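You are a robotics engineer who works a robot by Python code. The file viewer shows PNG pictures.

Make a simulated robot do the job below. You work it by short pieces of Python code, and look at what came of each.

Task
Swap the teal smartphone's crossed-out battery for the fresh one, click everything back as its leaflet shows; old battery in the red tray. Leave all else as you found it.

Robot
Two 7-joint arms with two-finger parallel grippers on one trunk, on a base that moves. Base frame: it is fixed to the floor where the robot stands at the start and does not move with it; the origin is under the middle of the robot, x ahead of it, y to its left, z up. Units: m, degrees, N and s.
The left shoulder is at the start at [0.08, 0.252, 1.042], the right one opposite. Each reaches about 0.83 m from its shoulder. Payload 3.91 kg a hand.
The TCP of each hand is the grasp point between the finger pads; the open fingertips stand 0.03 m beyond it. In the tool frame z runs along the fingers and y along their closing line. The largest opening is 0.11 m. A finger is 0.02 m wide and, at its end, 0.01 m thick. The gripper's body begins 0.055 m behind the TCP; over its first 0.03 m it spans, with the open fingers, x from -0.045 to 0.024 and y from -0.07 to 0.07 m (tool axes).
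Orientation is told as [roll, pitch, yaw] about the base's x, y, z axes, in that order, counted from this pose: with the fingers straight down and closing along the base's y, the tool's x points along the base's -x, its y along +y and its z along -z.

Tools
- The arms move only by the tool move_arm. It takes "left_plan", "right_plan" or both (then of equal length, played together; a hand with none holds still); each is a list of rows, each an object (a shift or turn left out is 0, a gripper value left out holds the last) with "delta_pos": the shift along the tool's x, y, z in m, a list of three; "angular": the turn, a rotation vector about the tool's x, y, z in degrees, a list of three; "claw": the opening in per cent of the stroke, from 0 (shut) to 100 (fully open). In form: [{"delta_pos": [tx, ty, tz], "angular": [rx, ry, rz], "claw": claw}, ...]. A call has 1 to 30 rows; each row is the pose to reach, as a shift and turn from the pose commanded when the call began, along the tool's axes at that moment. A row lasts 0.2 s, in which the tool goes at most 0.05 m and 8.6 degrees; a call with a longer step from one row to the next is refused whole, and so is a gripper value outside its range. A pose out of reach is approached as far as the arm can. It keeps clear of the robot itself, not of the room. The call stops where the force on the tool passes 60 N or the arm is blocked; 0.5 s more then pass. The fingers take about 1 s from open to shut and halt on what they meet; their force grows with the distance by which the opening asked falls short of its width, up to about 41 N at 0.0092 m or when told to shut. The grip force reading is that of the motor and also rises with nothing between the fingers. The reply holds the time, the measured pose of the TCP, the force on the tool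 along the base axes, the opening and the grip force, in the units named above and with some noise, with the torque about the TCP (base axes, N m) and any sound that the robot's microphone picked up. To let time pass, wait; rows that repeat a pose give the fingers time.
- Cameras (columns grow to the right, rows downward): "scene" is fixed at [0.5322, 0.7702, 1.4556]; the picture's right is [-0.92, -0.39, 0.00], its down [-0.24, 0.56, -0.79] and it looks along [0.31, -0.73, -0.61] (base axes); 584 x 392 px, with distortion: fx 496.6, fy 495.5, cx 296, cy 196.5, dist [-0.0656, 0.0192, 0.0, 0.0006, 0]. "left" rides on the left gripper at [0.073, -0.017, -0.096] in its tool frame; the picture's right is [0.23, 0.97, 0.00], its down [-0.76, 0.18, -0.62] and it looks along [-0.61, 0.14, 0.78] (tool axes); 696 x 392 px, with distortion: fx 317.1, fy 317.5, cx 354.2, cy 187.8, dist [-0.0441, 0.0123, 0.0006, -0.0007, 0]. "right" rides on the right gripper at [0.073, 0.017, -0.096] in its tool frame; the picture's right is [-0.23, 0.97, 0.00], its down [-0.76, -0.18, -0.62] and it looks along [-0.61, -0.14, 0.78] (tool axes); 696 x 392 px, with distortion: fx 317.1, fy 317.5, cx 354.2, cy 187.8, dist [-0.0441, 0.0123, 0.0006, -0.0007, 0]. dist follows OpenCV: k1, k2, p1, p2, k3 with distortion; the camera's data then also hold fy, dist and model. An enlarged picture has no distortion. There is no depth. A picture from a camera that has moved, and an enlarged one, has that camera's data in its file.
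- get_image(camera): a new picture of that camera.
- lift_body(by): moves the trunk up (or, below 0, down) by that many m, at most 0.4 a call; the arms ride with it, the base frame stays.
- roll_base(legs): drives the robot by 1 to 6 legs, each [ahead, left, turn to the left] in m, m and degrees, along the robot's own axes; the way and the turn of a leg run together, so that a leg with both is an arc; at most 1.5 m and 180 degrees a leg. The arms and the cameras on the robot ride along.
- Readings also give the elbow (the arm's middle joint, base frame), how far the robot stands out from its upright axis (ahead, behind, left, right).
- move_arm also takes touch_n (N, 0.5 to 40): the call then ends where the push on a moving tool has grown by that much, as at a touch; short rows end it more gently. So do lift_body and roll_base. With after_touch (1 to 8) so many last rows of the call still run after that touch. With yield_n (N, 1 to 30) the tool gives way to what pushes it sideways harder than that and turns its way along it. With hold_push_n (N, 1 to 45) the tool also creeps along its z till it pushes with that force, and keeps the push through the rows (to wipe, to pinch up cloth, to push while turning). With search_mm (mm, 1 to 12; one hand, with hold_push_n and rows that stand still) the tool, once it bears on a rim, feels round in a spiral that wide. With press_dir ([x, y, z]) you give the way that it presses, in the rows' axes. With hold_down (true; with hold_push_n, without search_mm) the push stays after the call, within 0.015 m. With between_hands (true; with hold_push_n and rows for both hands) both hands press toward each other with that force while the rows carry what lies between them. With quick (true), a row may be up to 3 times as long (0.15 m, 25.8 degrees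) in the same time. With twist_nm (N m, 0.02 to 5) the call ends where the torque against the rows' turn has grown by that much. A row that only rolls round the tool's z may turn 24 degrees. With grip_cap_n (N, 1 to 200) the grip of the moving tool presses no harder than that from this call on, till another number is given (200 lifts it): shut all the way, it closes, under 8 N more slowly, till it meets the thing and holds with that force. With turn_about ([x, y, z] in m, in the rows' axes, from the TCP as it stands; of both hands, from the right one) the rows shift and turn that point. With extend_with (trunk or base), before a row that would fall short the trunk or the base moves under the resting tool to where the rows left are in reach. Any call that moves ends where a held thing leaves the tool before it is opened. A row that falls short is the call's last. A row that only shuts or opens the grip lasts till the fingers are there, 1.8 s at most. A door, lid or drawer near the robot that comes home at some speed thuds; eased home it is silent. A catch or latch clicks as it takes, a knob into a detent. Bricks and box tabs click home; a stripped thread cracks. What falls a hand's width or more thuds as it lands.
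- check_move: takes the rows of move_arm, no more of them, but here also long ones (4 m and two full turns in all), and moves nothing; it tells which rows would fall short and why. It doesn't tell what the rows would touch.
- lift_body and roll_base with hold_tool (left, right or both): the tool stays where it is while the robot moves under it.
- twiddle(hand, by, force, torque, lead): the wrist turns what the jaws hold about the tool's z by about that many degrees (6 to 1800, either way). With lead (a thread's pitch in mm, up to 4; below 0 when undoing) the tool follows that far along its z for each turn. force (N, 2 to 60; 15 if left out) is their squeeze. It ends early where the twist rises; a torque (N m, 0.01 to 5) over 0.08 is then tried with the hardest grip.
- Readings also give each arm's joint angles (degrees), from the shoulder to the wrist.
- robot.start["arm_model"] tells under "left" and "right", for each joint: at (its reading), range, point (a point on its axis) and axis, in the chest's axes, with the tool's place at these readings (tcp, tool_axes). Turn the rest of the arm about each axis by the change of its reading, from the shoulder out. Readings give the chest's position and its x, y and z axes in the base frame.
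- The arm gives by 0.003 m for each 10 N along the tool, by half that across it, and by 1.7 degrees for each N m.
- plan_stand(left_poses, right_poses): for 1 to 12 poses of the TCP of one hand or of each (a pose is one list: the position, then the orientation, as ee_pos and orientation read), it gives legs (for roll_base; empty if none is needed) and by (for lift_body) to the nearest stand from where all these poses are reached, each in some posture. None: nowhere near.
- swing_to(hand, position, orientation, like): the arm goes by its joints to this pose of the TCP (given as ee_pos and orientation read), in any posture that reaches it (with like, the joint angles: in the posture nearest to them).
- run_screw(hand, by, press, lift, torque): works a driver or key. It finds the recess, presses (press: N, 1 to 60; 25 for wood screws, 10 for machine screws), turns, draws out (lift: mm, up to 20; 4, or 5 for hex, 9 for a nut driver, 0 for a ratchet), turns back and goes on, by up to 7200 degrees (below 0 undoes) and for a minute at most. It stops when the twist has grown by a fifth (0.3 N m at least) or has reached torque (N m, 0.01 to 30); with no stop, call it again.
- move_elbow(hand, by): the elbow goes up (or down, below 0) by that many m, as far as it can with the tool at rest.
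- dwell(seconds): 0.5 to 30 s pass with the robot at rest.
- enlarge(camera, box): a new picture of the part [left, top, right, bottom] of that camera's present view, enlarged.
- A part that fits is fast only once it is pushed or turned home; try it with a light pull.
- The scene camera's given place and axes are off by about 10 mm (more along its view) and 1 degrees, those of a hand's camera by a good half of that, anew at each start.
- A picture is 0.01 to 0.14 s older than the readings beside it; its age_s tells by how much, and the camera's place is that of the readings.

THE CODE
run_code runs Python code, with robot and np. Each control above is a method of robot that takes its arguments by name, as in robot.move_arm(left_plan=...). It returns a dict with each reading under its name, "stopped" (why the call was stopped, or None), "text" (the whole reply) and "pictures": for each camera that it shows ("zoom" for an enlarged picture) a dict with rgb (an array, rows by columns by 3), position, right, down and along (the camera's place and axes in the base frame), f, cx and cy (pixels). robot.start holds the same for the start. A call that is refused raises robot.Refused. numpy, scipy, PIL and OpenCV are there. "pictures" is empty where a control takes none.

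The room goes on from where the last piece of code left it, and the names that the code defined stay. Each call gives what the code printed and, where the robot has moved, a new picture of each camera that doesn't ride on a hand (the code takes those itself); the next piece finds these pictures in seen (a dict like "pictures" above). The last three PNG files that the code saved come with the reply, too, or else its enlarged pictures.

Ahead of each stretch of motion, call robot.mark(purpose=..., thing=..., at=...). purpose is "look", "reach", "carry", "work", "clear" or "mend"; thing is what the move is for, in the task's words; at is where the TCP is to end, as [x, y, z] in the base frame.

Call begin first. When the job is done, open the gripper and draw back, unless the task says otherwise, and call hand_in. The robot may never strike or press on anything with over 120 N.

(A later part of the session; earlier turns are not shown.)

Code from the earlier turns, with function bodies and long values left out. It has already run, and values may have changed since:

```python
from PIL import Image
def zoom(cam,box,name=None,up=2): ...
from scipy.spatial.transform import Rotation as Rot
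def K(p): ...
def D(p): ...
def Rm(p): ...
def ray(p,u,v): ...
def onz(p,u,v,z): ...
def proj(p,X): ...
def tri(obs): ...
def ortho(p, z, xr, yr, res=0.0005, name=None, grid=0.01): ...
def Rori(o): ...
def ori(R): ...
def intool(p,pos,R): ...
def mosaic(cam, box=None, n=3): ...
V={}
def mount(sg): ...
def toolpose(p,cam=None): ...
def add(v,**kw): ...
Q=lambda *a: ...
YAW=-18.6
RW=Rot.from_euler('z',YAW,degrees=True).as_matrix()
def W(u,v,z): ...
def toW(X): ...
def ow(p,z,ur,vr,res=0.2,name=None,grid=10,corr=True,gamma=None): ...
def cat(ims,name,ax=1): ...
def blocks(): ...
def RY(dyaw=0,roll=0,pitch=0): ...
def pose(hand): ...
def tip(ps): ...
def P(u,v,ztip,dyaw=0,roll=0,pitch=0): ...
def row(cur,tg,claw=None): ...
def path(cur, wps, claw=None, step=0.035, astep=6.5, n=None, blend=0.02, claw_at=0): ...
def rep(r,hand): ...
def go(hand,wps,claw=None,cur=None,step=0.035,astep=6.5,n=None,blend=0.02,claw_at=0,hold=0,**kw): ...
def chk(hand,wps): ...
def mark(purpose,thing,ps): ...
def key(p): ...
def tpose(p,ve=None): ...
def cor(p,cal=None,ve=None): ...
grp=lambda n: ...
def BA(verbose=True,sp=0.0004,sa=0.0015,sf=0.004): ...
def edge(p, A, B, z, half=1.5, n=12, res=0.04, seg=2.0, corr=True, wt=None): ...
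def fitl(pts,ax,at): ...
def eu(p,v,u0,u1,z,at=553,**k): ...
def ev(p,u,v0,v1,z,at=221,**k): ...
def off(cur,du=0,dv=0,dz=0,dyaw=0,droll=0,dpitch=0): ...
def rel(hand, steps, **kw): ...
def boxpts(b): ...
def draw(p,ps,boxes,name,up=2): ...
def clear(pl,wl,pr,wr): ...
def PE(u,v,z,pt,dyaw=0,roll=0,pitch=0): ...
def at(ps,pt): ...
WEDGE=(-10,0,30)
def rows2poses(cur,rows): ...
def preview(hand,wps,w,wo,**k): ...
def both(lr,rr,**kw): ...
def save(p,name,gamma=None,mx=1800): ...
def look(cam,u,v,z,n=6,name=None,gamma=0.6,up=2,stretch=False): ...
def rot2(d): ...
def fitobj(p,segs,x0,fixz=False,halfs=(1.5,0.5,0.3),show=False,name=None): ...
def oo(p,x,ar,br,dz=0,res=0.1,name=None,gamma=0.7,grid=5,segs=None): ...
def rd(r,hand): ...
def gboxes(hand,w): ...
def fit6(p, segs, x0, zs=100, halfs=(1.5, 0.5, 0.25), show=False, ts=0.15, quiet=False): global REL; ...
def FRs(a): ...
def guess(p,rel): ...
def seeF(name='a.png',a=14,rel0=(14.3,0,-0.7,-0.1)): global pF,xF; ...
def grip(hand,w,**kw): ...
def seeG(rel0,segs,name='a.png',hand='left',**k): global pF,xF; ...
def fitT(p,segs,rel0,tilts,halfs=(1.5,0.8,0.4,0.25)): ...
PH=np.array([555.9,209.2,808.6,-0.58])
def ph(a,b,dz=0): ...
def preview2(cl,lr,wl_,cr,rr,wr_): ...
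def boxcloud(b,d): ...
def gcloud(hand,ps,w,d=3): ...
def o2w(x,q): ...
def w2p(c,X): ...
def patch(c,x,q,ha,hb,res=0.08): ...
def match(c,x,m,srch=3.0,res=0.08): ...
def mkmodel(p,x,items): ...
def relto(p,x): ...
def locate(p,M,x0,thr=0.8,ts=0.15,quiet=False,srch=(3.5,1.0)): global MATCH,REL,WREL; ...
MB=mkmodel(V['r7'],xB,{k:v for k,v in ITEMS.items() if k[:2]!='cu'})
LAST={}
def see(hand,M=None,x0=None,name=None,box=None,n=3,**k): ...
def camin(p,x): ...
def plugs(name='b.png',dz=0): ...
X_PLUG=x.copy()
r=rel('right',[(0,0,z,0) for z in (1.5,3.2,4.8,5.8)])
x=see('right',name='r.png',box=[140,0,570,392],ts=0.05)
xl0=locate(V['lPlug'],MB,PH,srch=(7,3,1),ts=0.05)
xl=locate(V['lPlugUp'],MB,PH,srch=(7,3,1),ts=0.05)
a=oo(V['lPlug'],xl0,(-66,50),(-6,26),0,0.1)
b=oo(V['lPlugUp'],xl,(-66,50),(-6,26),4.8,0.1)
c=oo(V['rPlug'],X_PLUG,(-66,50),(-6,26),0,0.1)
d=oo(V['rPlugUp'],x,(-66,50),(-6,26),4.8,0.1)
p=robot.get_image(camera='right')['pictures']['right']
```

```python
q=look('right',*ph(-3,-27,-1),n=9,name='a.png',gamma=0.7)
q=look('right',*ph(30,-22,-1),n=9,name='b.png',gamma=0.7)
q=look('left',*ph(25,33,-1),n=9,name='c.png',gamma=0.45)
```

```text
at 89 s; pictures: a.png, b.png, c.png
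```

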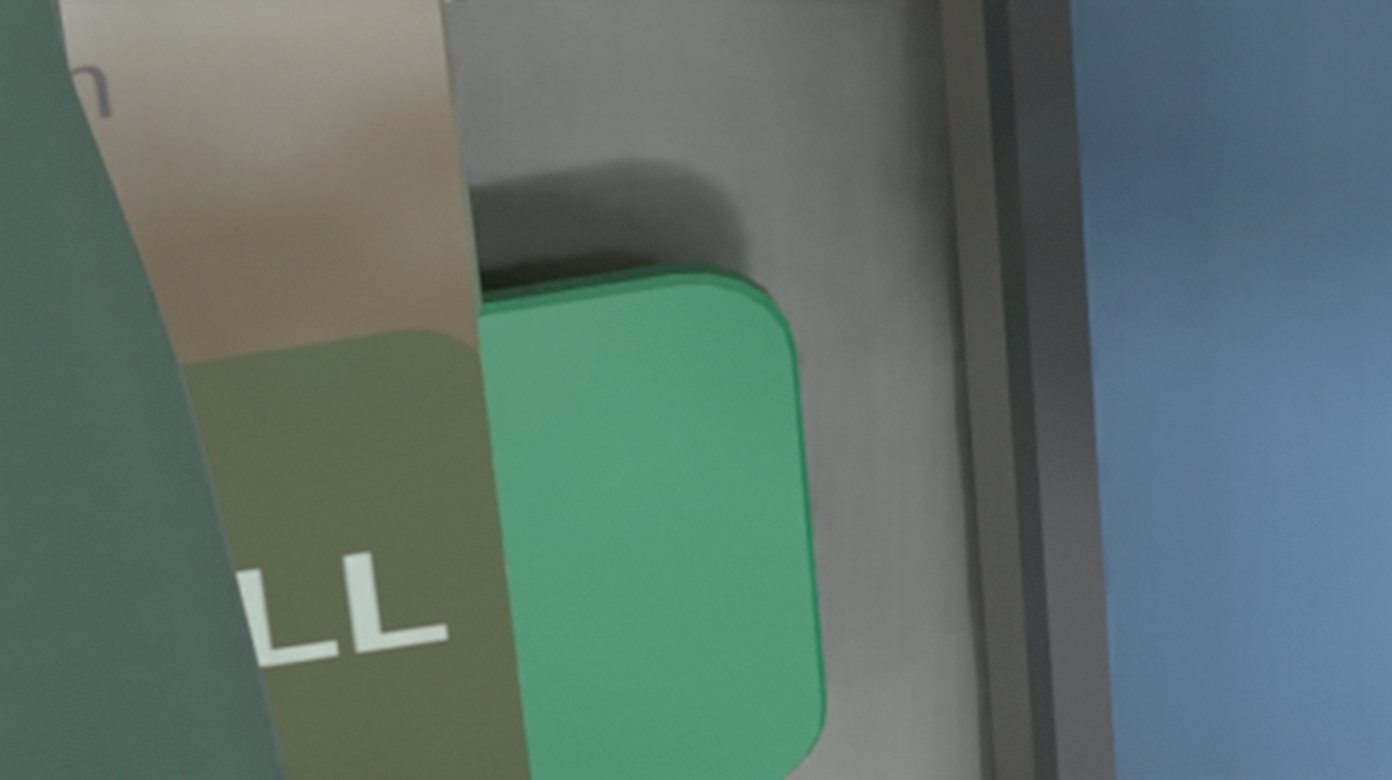

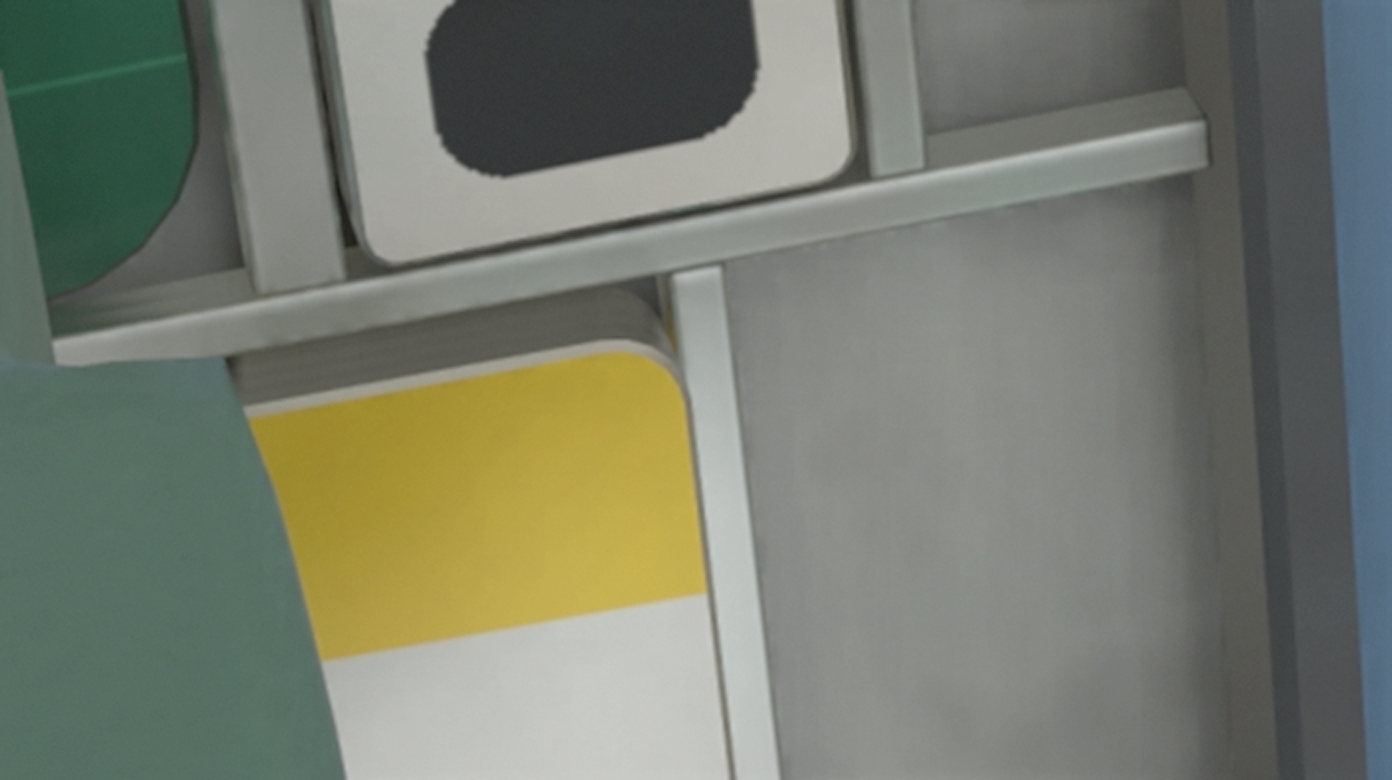

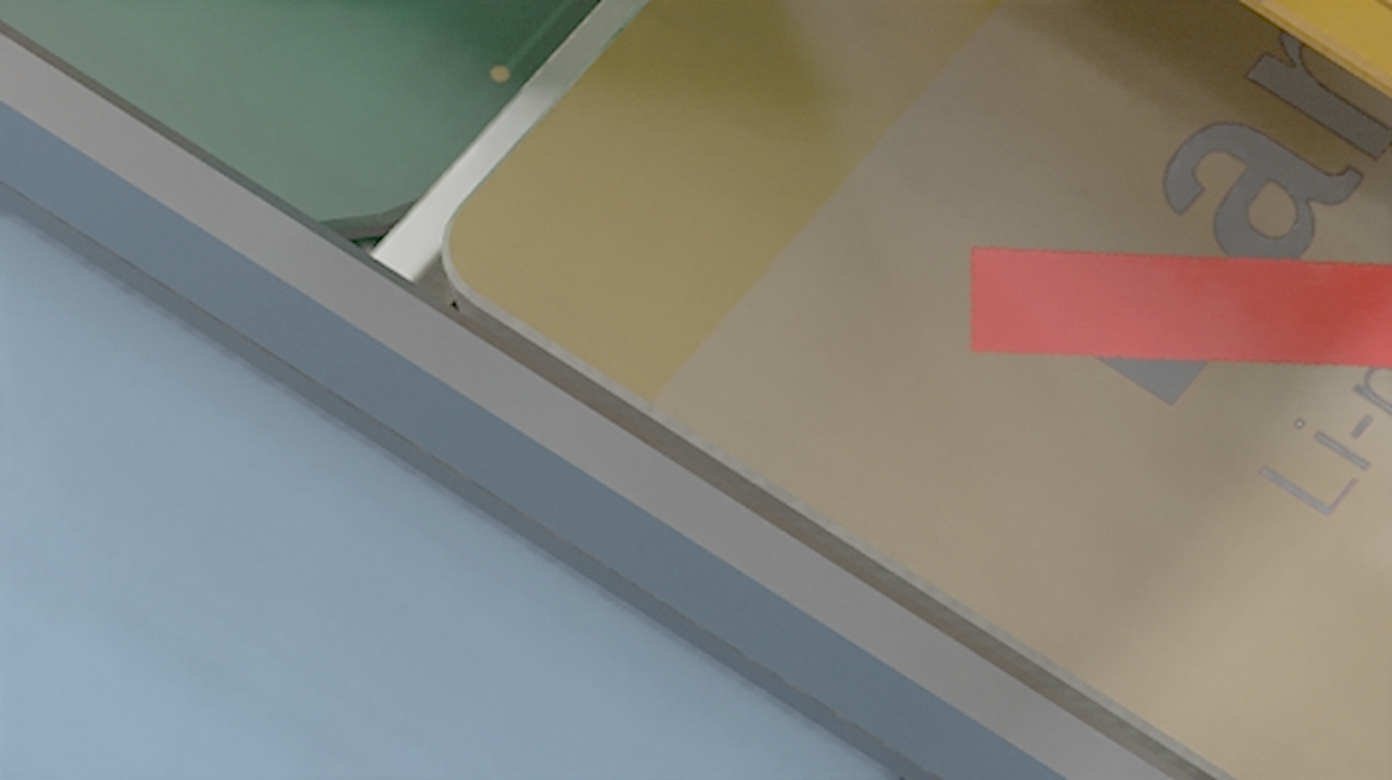

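```python
PH[:]=[553.0,207.8,808.4,-0.85]
cr=(pose('right')[0]+W(0.2,0.3,0),pose('right')[1]); 
cl=pose('left'); o=ori(cl[1]); print(o-[0,0,YAW])
cl=(cl[0]+W(0,0,-13),RY(111.5,0,53.2))
gF=P(600.3,21.9,815.0,-180,0,10.1)
rr=path(cr,[off(cr,dv=-25,dz=17),off(gF,dv=28,dz=14),gF],step=0.035,blend=0.02)
gL=PE(*ph(-7.2,-3,6),WEDGE,89.15,0,48)
lr=path(cl,[off(cl,dz=26,dv=3),off(gL,dz=6,dv=6),gL],claw=87,claw_at=3,n=len(rr),blend=0.012)
print(len(rr),len(lr))
for pL,pR in zip(rows2poses(cl,lr),rows2poses(cr,rr)):
    print((at(pL,WEDGE)-PH[:3]).round(0),(tip(pR)-PH[:3]).round(0),clear(pL,87,pR,13)[0],clear(pL,0,pR,13)[0])
print(robot.check_move(left_plan=lr,right_plan=rr)['text'])
gH=PE(*ph(-7.2,-3,-4.5),WEDGE,89.15,0,50); c=gcloud('left',gH,87); print('low over frame/cover',c[c[:,1]>262][:,2].min(),c[c[:,1]>360][:,2].min())
gT=PE(*ph(-7.3,-26,-5),WEDGE,-90.85,0,45); c=gcloud('right',gT,24); print('low right',c[c[:,1]<125][:,2].min(), clear(gH,87,gT,24))
chk('left',[gL,gH,off(gH,dz=-15)]); chk('right',[gF,off(gT,dz=20),gT,off(gT,dz=40),PE(720,-25,830,WEDGE,-90,0,45),PE(720,-25,804,WEDGE,-90,0,45),PE(515,61.5,809,WEDGE,-90,0,45)])
```

```text
[ -1.4716  55.3761 110.7072]
8 8
[-31.  29.  -8.] [45.  3.  9.] 21.0 24.4
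[-29.  29.   8.] [ 45. -20.  19.] 36.1 42.3
[-25.  24.  11.] [ 46. -54.  20.] 57.3 63.0
[-20.  18.  11.] [ 46. -89.  20.] 81.1 83.2
[-15.  12.  12.] [  47. -123.   20.] 104.6 100.9
[-11.   7.  12.] [  47. -157.   19.] 122.7 120.0
[-8.  1. 10.] [  47. -178.   10.] 130.4 128.9
[-7. -3.  6.] [  47. -186.    7.] 133.2 131.8
every row is in reach
low over frame/cover 838.7960550207433 899.218090331278
low right 846.5335136523792 (np.float64(20.4), array([502., 197., 819.]), array([523., 196., 818.]))
left hand would fall short: row 1, 2 (row 1: the arm would meet the other arm; short by 0.011 m and 6.0 degrees; another posture of the arm reaches the last pose; with extend_with the robot looks for a place from which the rows are in reach)
every row is in reach
at 89 s; pictures: scene
```

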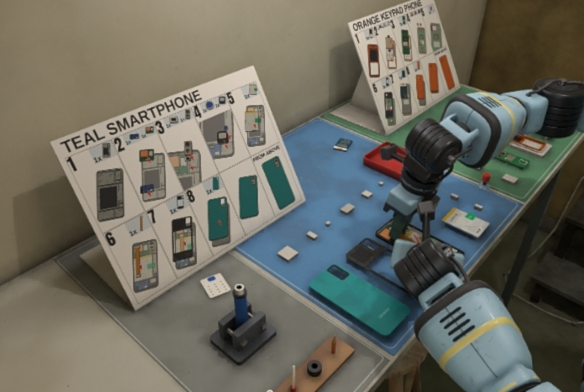

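```python
rr=path(cr,[off(cr,dv=-25,dz=17),off(gF,dv=28,dz=14),gF],n=11,blend=0.02)
gL=PE(*ph(-7.2,-3,6),WEDGE,89.15,0,50)
lr=path(cl,[off(cl,dz=28,dv=1),off(gL,dz=7,dv=6),gL],claw=88,claw_at=4,n=11,blend=0.008)
mark('carry','flex cable',gF)
r=both(lr,rr)
xl=see('left',name='l.png',ts=0.1)
p=mosaic('right',[140,0,570,392],3); LAST['right']=p; save(p,'r.png',0.7)
q=look('scene',548,40,810,n=5,name='b.png')
```

```text
left t 92.4 tip [544.08 197.87 816.47] ori [ 0.43 50.34 89.9 ] | read [541.7 199.5 816.1] F [ 0.6 -0.2 -0.5] M [-0.01  0.01  0.02] w 0.0884 g 0.1 stop None
    {"left joints allow a turn about the tool's z of": [100.0, -280.0], "right joints allow a turn about the tool's z of": [90.0, -250.0]}
right t 92.4 tip [599.69  21.99 814.81] ori [ -0.03   9.82 179.73] | read [600.   23.1 814.2] F [ 0.2  1.3 -0.2] M [ 0.01 -0.02 -0.01] w 0.0128 g 37.0 stop None
    {"left joints allow a turn about the tool's z of": [100.0, -280.0], "right joints allow a turn about the tool's z of": [90.0, -250.0]}
left obj [553.57 205.83 808.35  -0.82   0.03  -0.11] tip-obj [-9.37 -8.1   8.11 90.72] wedge [-9.5 -1.7  0.4] tilt [ 0.43 50.34] n 8 / 9 med 0.5
at 92 s; pictures: scene, l.png, r.png, b.png
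```

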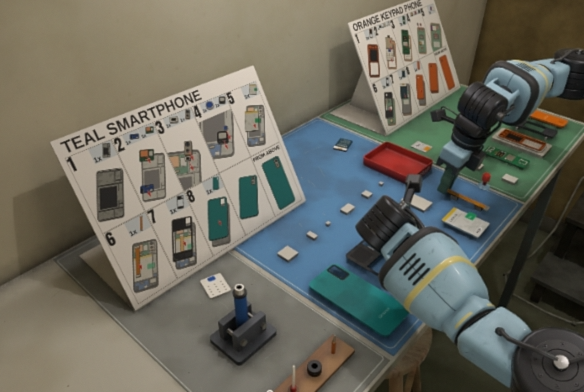

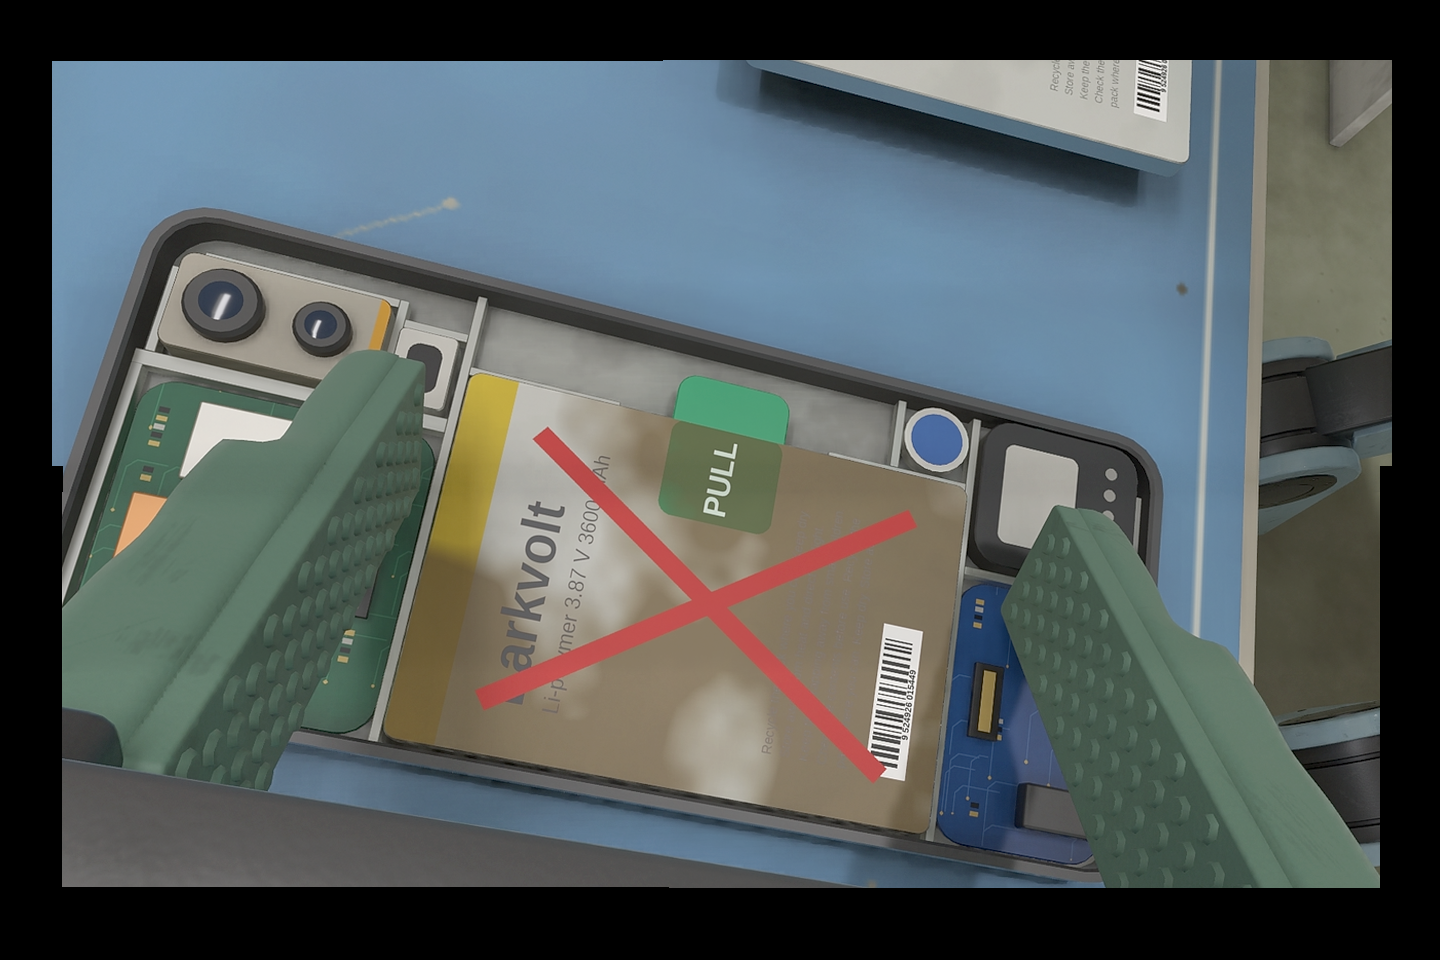

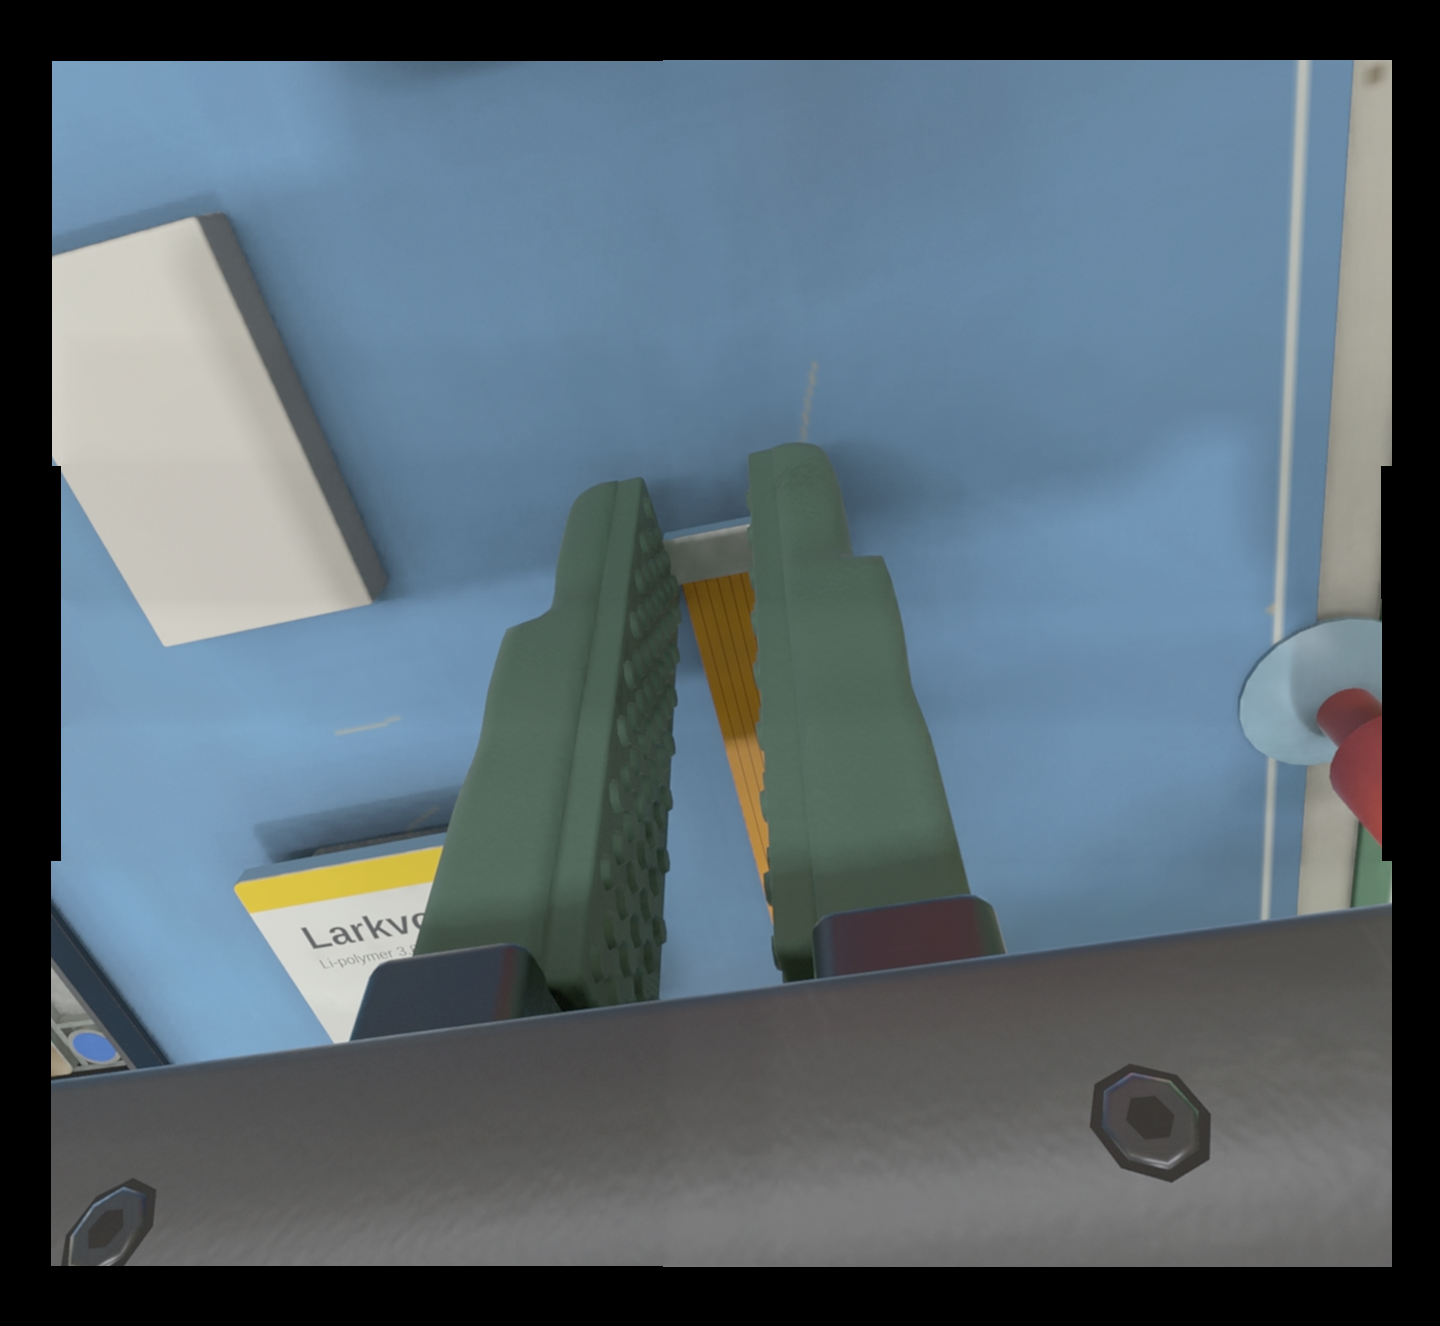

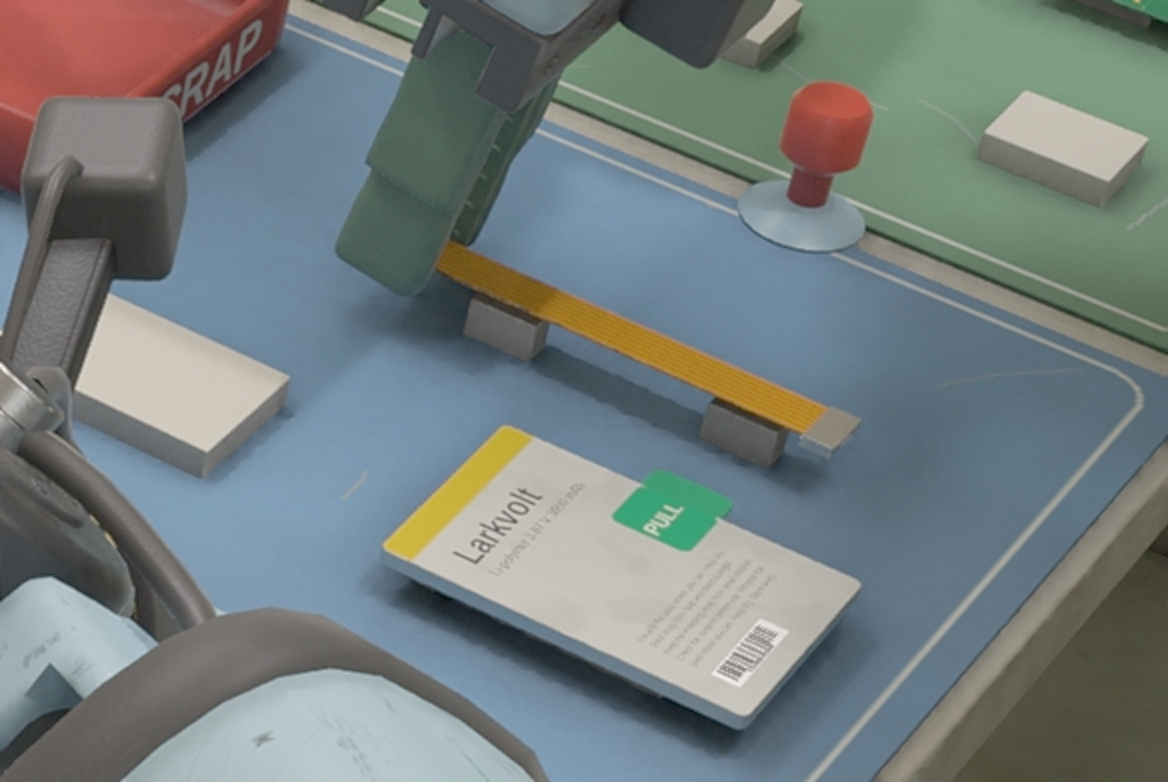

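```python
V['l15']=LAST['left']; V['r10']=LAST['right']
a=ow(q,816.4,(485,620),(0,45),0.15,gamma=0.7); b=ow(q,810.7,(485,620),(0,45),0.15,gamma=0.7)
c=ow(LAST['right'],810.7,(485,620),(0,45),0.15,gamma=0.6)
Image.fromarray(np.hstack([a,b,c])).save('a.png')
qt=look('scene',720,5,810,n=5,name='b.png'); V['sTray']=qt
a=ow(qt,822,(650,800),(-80,90),0.2,gamma=0.7); b=ow(qt,802,(650,800),(-80,90),0.2,gamma=0.7)
Image.fromarray(np.hstack([a,b])).save('c.png')
```

```text
at 92 s; pictures: a.png, b.png, c.png
```

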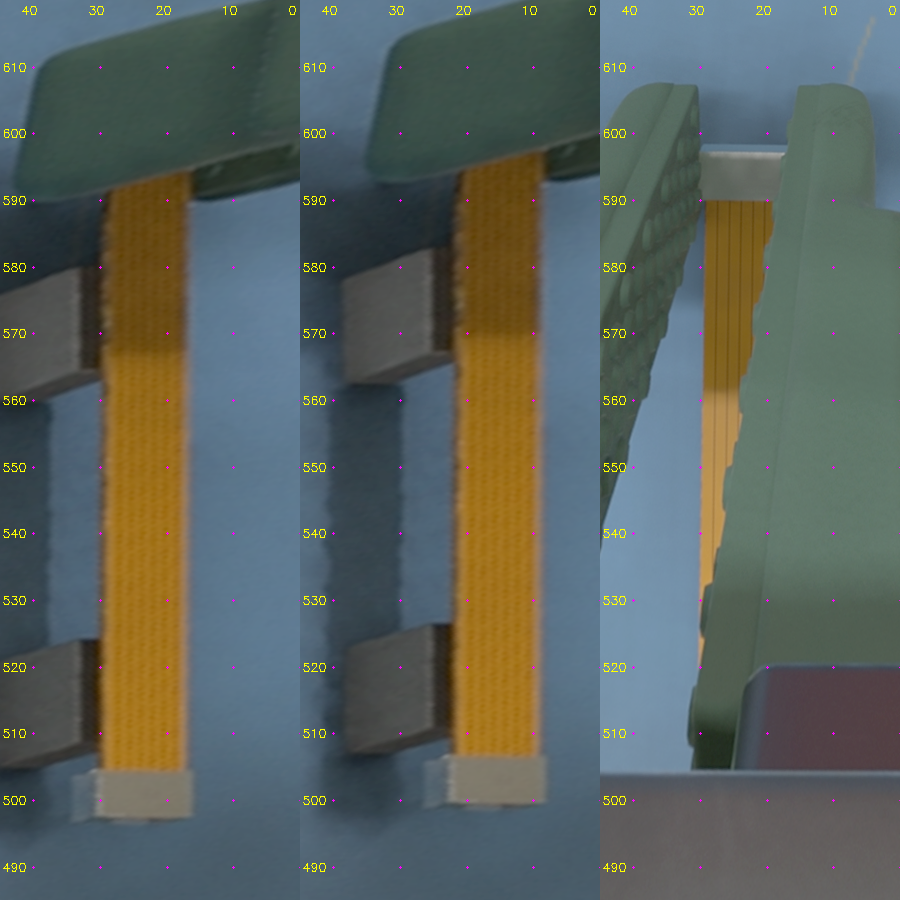

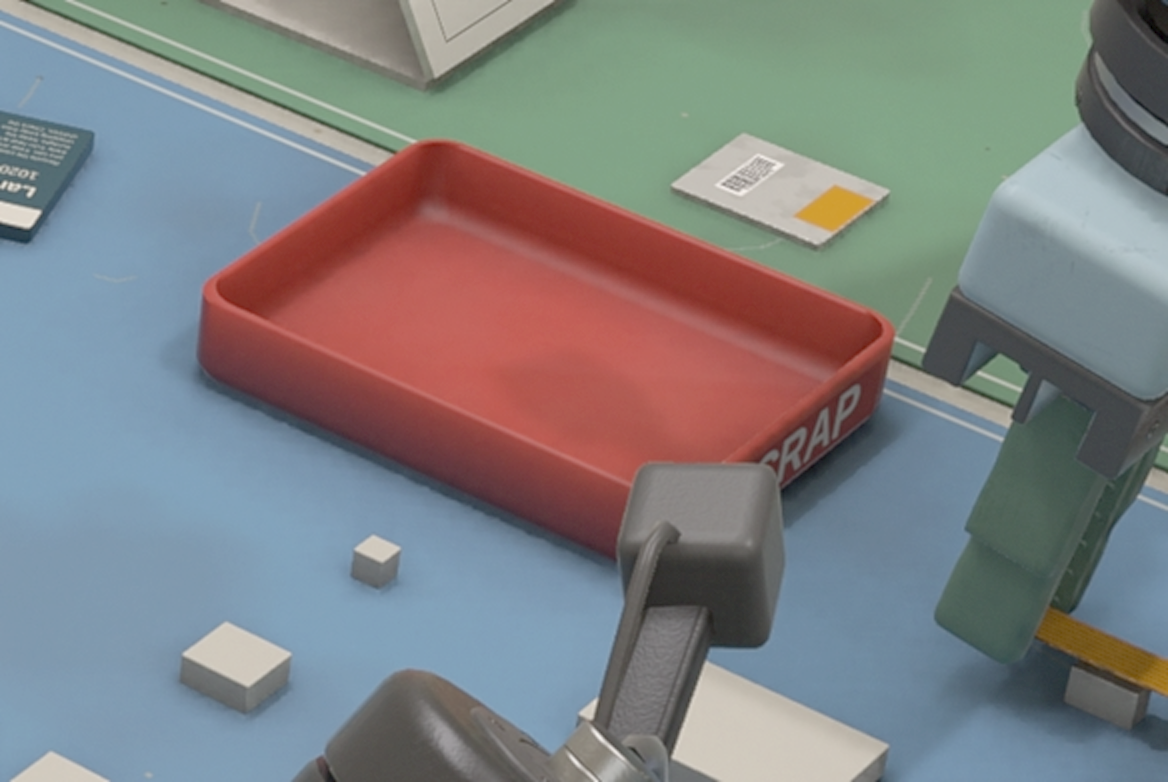

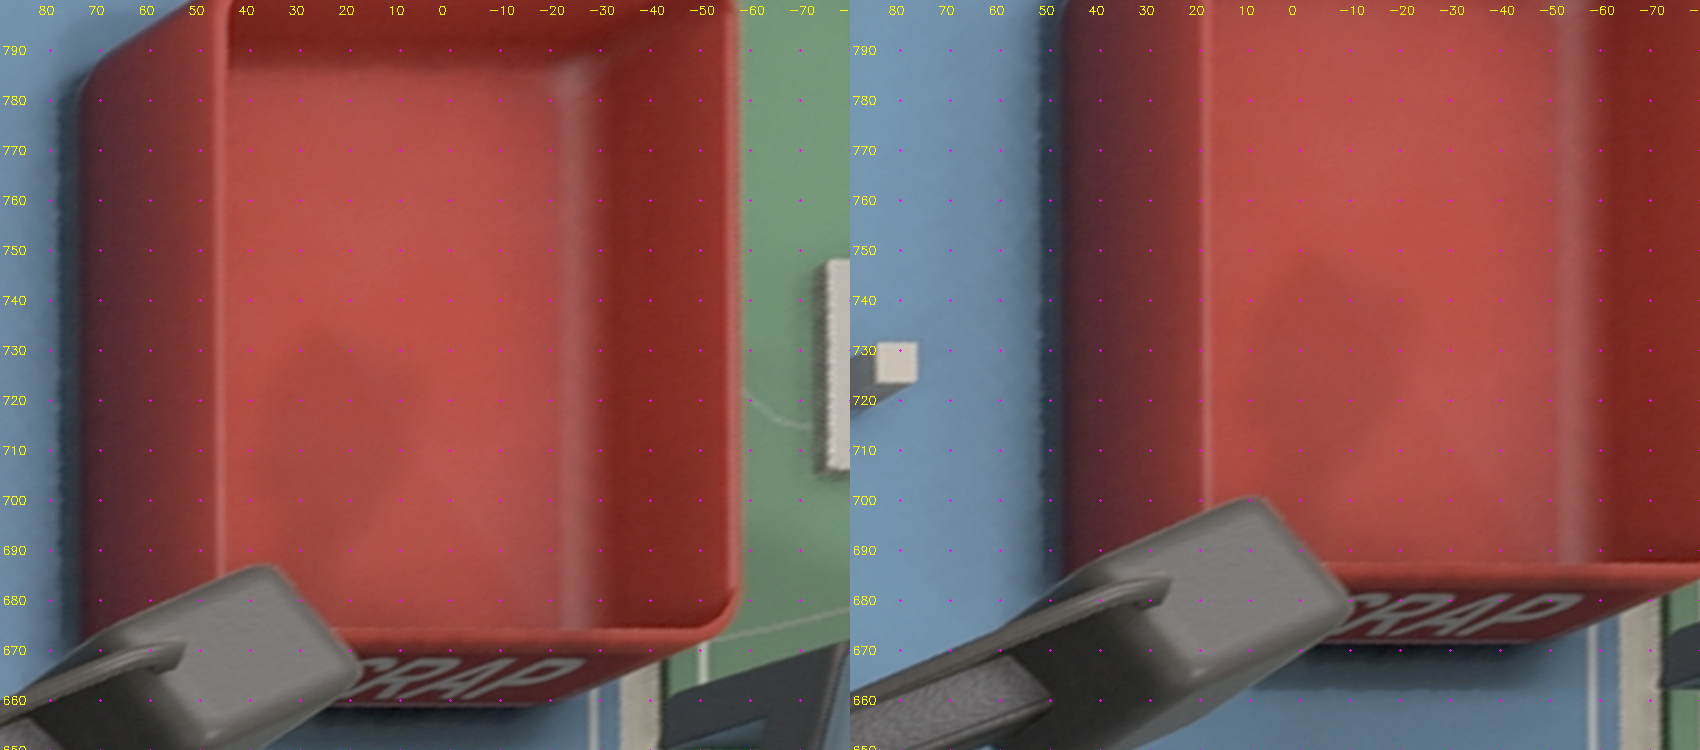

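```python
def ramp(cur,tg,fr,claw=None):
    r1=row(cur,tg); return [dict(delta_pos=[f*x for x in r1['delta_pos']],angular=[f*x for x in r1['angular']],**({} if claw is None else {'claw':claw/1.1})) for f in fr]
cl=pose('left'); cr=pose('right')
w=at(cl,WEDGE); tl=PE(w[0]+2.3,w[1]-1.0,w[2]-3.0,WEDGE,89.2,0,50.3)
tr=off(cr,0,-0.8,-5.0)
mark('carry','flex cable',tr)
r=both(ramp(cl,tl,(0.35,0.7,0.92,1)),ramp(cr,tr,(0.35,0.7,0.92,1)))
xl=see('left',ts=0.1)
q=look('scene',548,22,810,n=9,name='b.png')
a=ow(q,811.2,(485,620),(0,45),0.15,'a.png',gamma=0.7)
```

```text
left t 93.7 tip [546.59 198.74 812.71] ori [-0.14 49.94 89.09] | read [545.3 200.  813.3] F [-0.3 -0.  -0.1] M [ 0.01  0.   -0.01] w 0.0884 g 0.1 stop None
    {"left joints allow a turn about the tool's z of": [100.0, -280.0], "right joints allow a turn about the tool's z of": [90.0, -250.0]}
right t 93.7 tip [597.98  20.83 810.23] ori [  0.07   9.88 180.01] | read [598.8  20.7 810.9] F [-0.1 -0.3  0.9] M [ 0.02 -0.03  0.03] w 0.0128 g 36.8 stop None
    {"left joints allow a turn about the tool's z of": [100.0, -280.0], "right joints allow a turn about the tool's z of": [90.0, -250.0]}
left obj [554.33 207.98 808.    -0.75   0.24  -0.32] tip-obj [-7.62 -9.34  4.69 89.85] wedge [-7.6 -2.9 -2.9] tilt [-0.14 49.94] n 6 / 10 med 0.55
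at 94 s; pictures: scene, b.png, a.png
```

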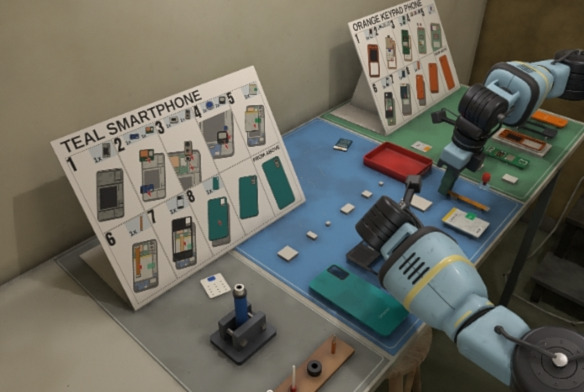

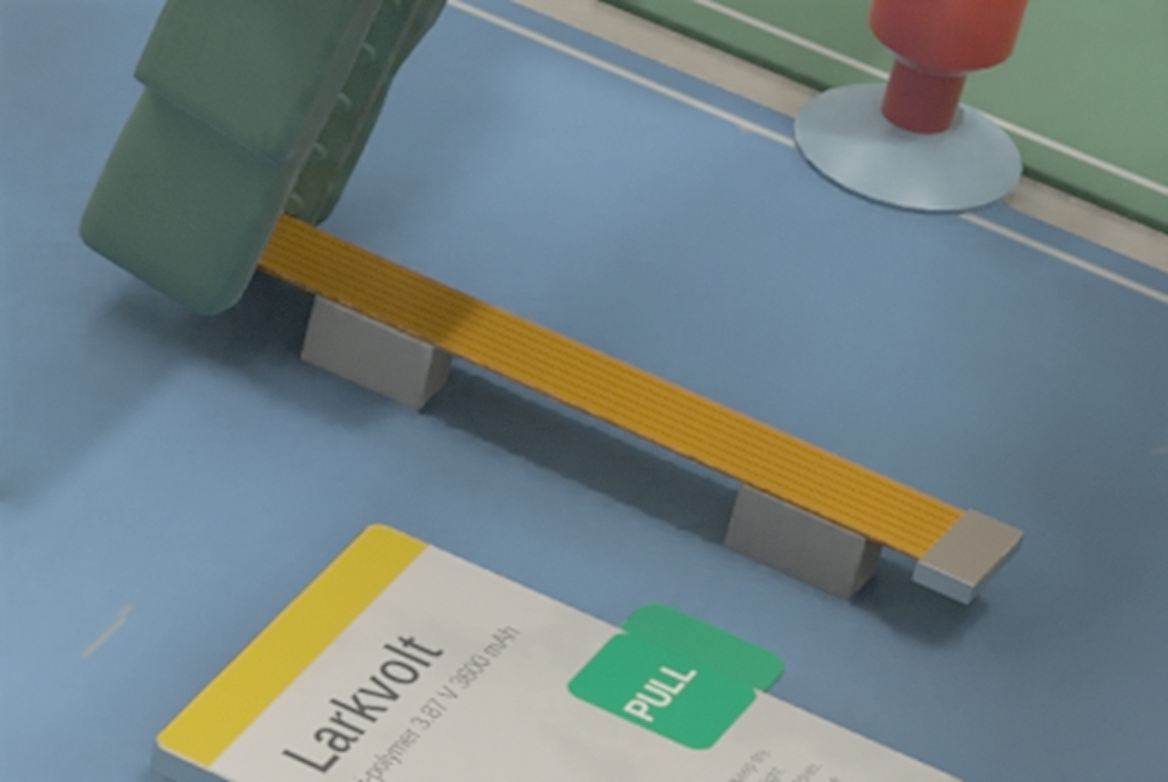

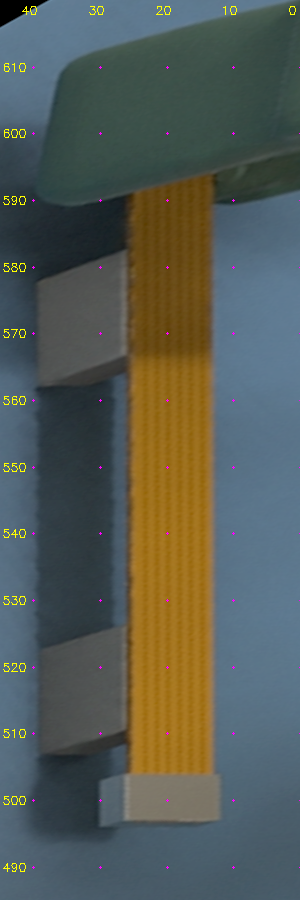

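```python
r=rel('right',[(0,0.3,-0.6,0),(0,0.5,-0.9,0),(0,0.5,-0.9,0,21)])
FLEX_REST=pose('right')
q=look('scene',548,22,810,n=9); V['sFlexRest']=q
p=mosaic('right',[140,0,570,392],3); V['rFlexRest']=p; save(p,'r.png',0.7)
a=ow(q,811.2,(485,620),(0,45),0.15,gamma=0.7); c=ow(p,811.2,(485,620),(0,45),0.15,gamma=0.6)
Image.fromarray(np.hstack([a,c])).save('a.png')
qb=look('scene',515,90,812,n=7); V['sFresh']=qb
a=ow(qb,813.3,(465,565),(50,130),0.1,'b.png',gamma=0.8,grid=5)
```

```text
right t 94.5 tip [599.48  21.2  809.53] ori [  0.11   9.74 180.06] | read [600.1  20.3 808.4] F [ 0.9 -0.4  0.3] M [-0.03  0.01  0.01] w 0.0207 g 0.1 stop None
    {"right joints allow a turn about the tool's z of": [90.0, -250.0]}
at 95 s; pictures: scene, r.png, a.png, b.png
```

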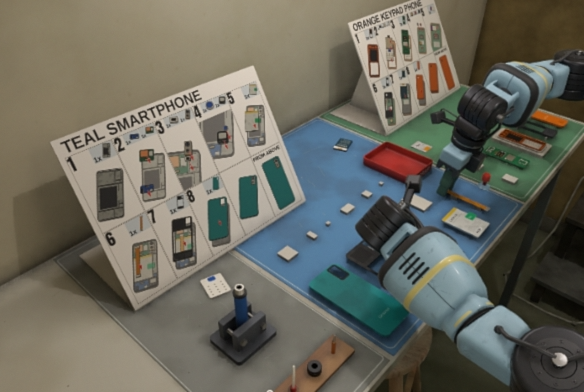

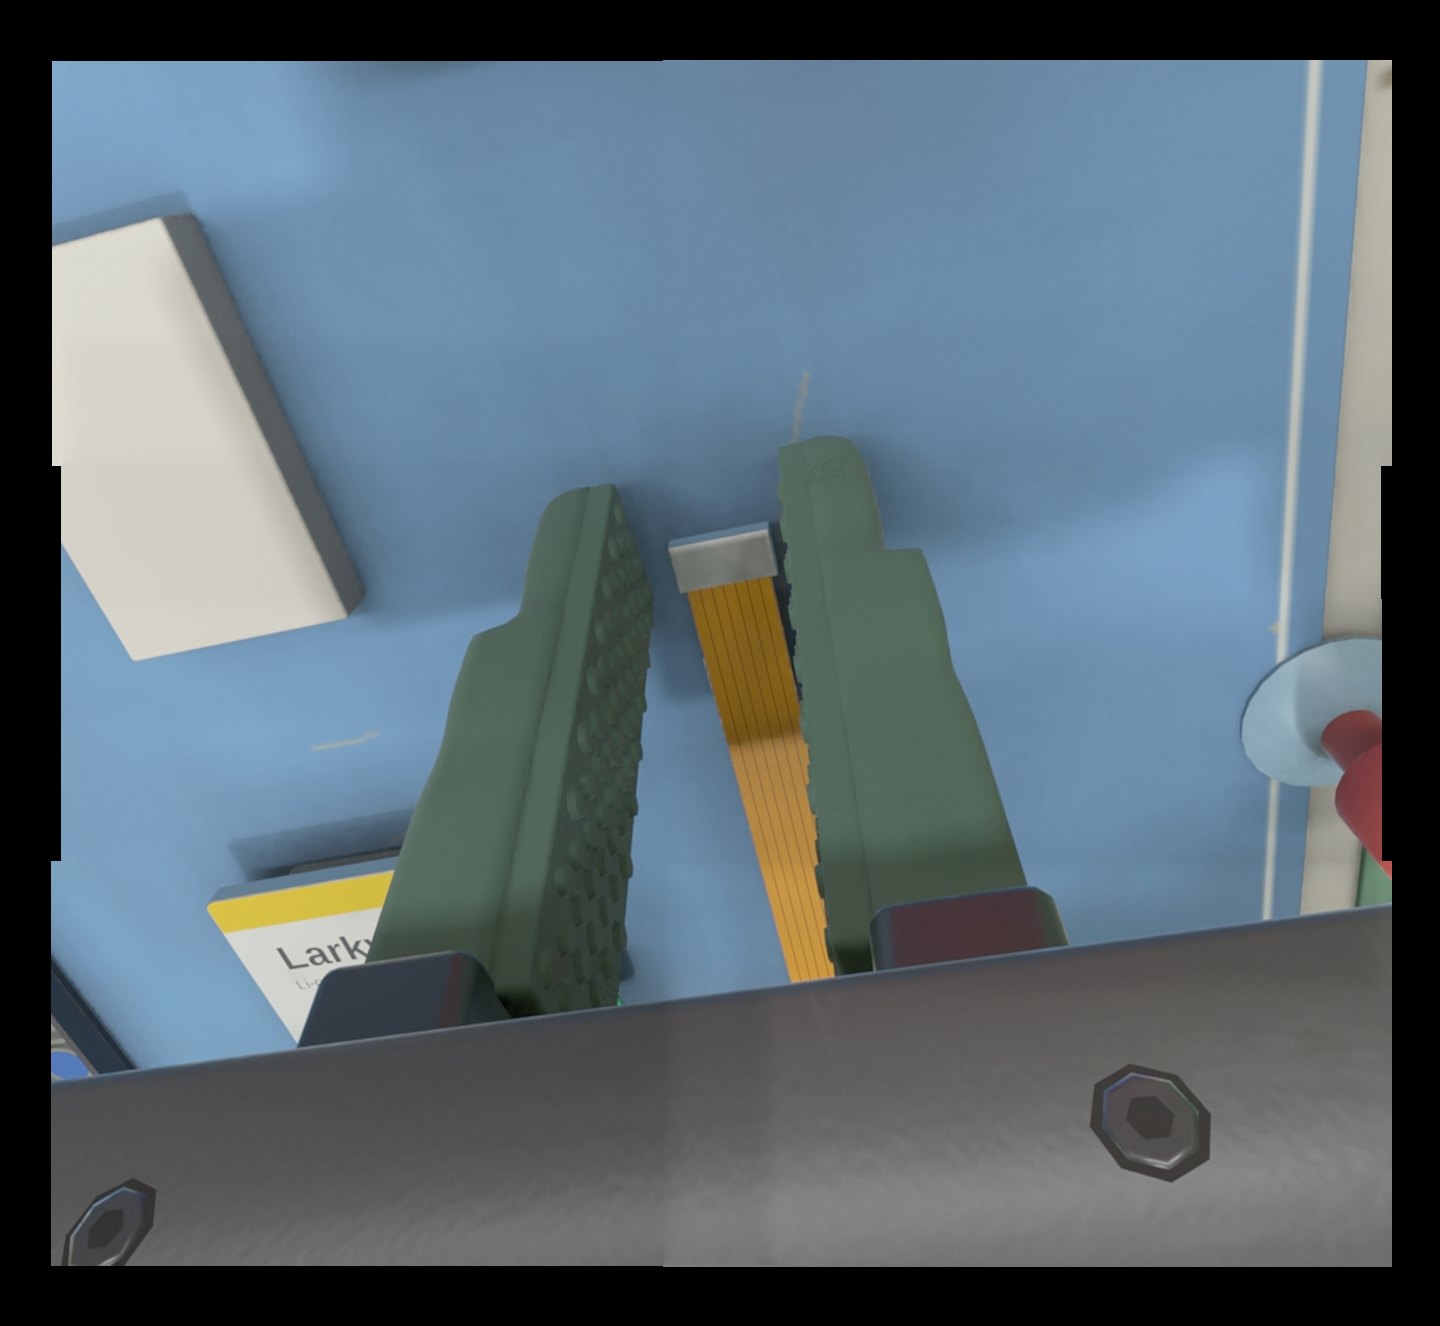

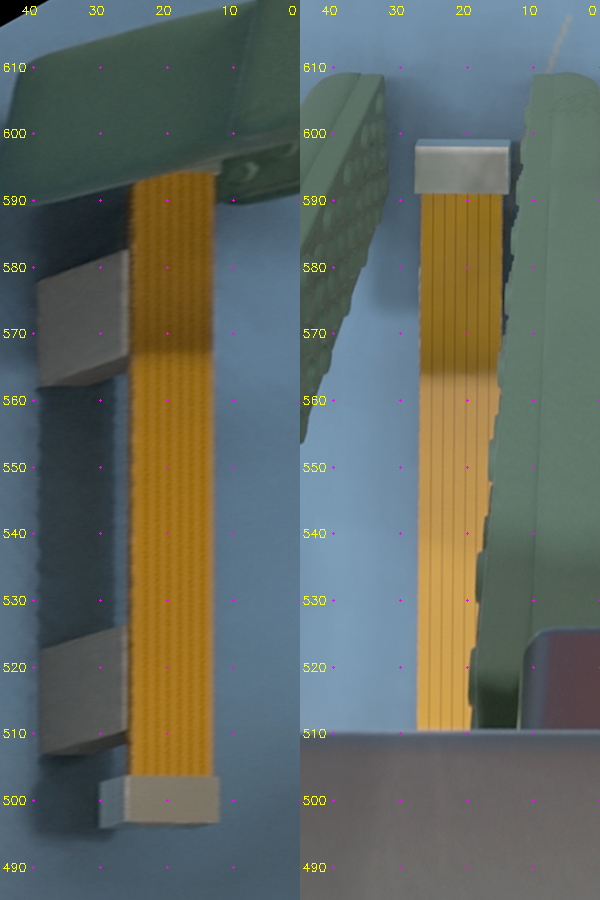

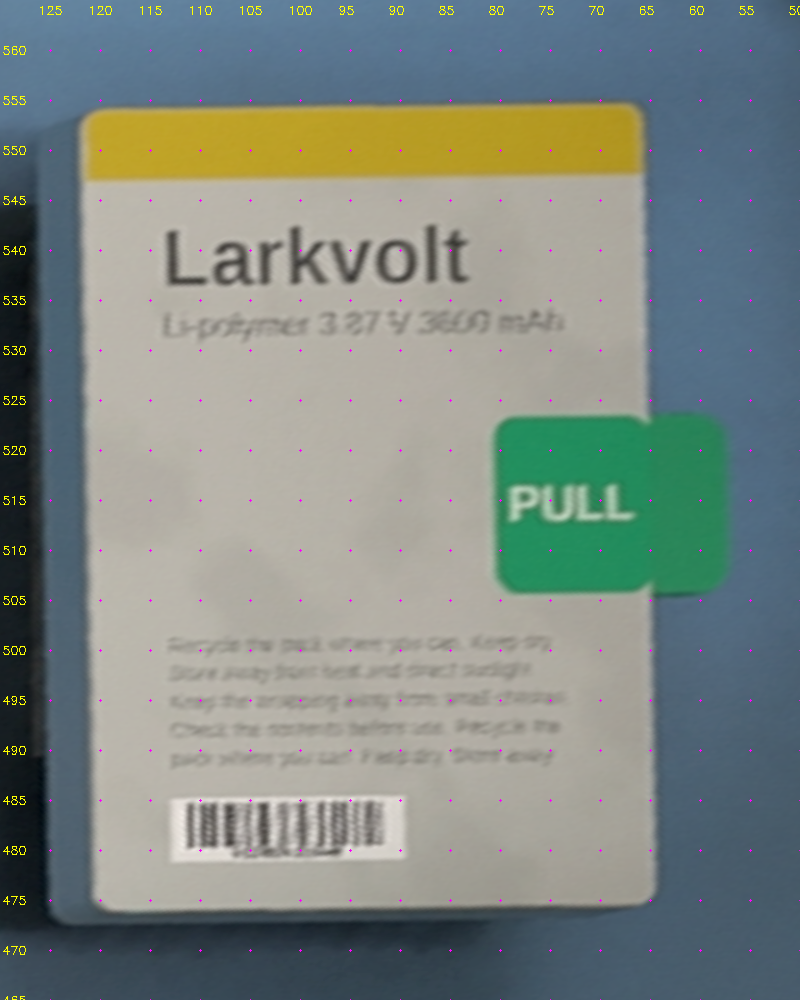

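```python
PH[:]=[553.3,207.7,808.3,-0.8]
cr=pose('right')
gT=PE(*ph(-7.3,-26,6),WEDGE,-90.8,0,45)
mid=(gT[0]+W(3,-22,18),(Rot.from_matrix(gT[1])*Rot.from_rotvec(0.12*Rot.from_matrix(gT[1].T@cr[1]).as_rotvec())).as_matrix())
wps=[off(cr,dz=22),mid,gT]
preview('right',wps,24,88,astep=7.5,step=0.03,blend=0.012)
rows=path(cr,wps,claw=24,astep=7.5,step=0.03,blend=0.012)
t=robot.check_move(right_plan=rows)['text']; print(t)
ok=min(clear(pose('left'),88,p,24)[0] for p in rows2poses(cr,rows))>12 and 'every row' in t
if ok:
    mark('work','teal smartphone',off(pose('left'),dz=-1.5))
    r=rel('left',[(0,0,-1.2,0),(0,0,-3,0),(0,0,-5,0),(0,0,-6,0)],hold_push_n=30,hold_down=True,press_dir=(pose('left')[1].T@[0,0,-1]).tolist())
    mark('reach','crossed-out battery',gT)
    r=robot.move_arm(right_plan=rows); rep(r,'right'); print(r['left_contact_force'],np.array(r['left_moment'])@RW)
    x=see('right',name='r.png',ts=0.1); xl=see('left',name='l.png',ts=0.1)
```

```text
rows 15 clear [141.5, 138.7, 126.2, 113.1, 100.5, 88.9, 78.8, 70.6, 64.9, 59.4, 49.6, 38.7, 27.6, 22.1, 20.6] low [817, 828, 828, 827, 827, 826, 826, 827, 827, 828, 828, 829, 824, 816, 814]
every row is in reach
left t 95.6 tip [547.5  196.58 811.4 ] ori [-0.08 51.69 89.05] | read [547.4 197.7 813.3] F [-2.2 -0.1 33.2] M [-0.58  0.62  0.  ] w 0.0885 g 0.0 stop None
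    {'left_still pressing with': 30, "left joints allow a turn about the tool's z of": [100.0, -280.0]}
right t 100.1 tip [545.61 189.74 821.64] ori [  0.17  45.13 -90.74] | read [545.8 190.5 820. ] F [-0.1  0.5 -0.1] M [0.01 0.   0.03] w 0.0238 g 0.1 stop None
    {'left_still pressing with': 30, "right joints allow a turn about the tool's z of": [180.0, -160.0]}
[-0.7, -0.9, 29.9] [-0.5388  0.4095  0.02  ]
right obj [552.53 208.75 810.03  -0.82   0.1   -0.69] tip-obj [ -6.75 -19.04  11.59 -89.89] wedge [ -6.7 -26.1   4.4] tilt [ 0.18 45.13] n 8 / 11 med 0.6
left obj [553.7  206.95 807.18  -0.94  -0.2   -0.09] tip-obj [ -5.95 -10.66   4.27  90.04] wedge [-5.9 -4.5 -3.6] tilt [-0.07 51.69] n 8 / 10 med 0.45
at 108 s; pictures: scene, r.png, l.png
```

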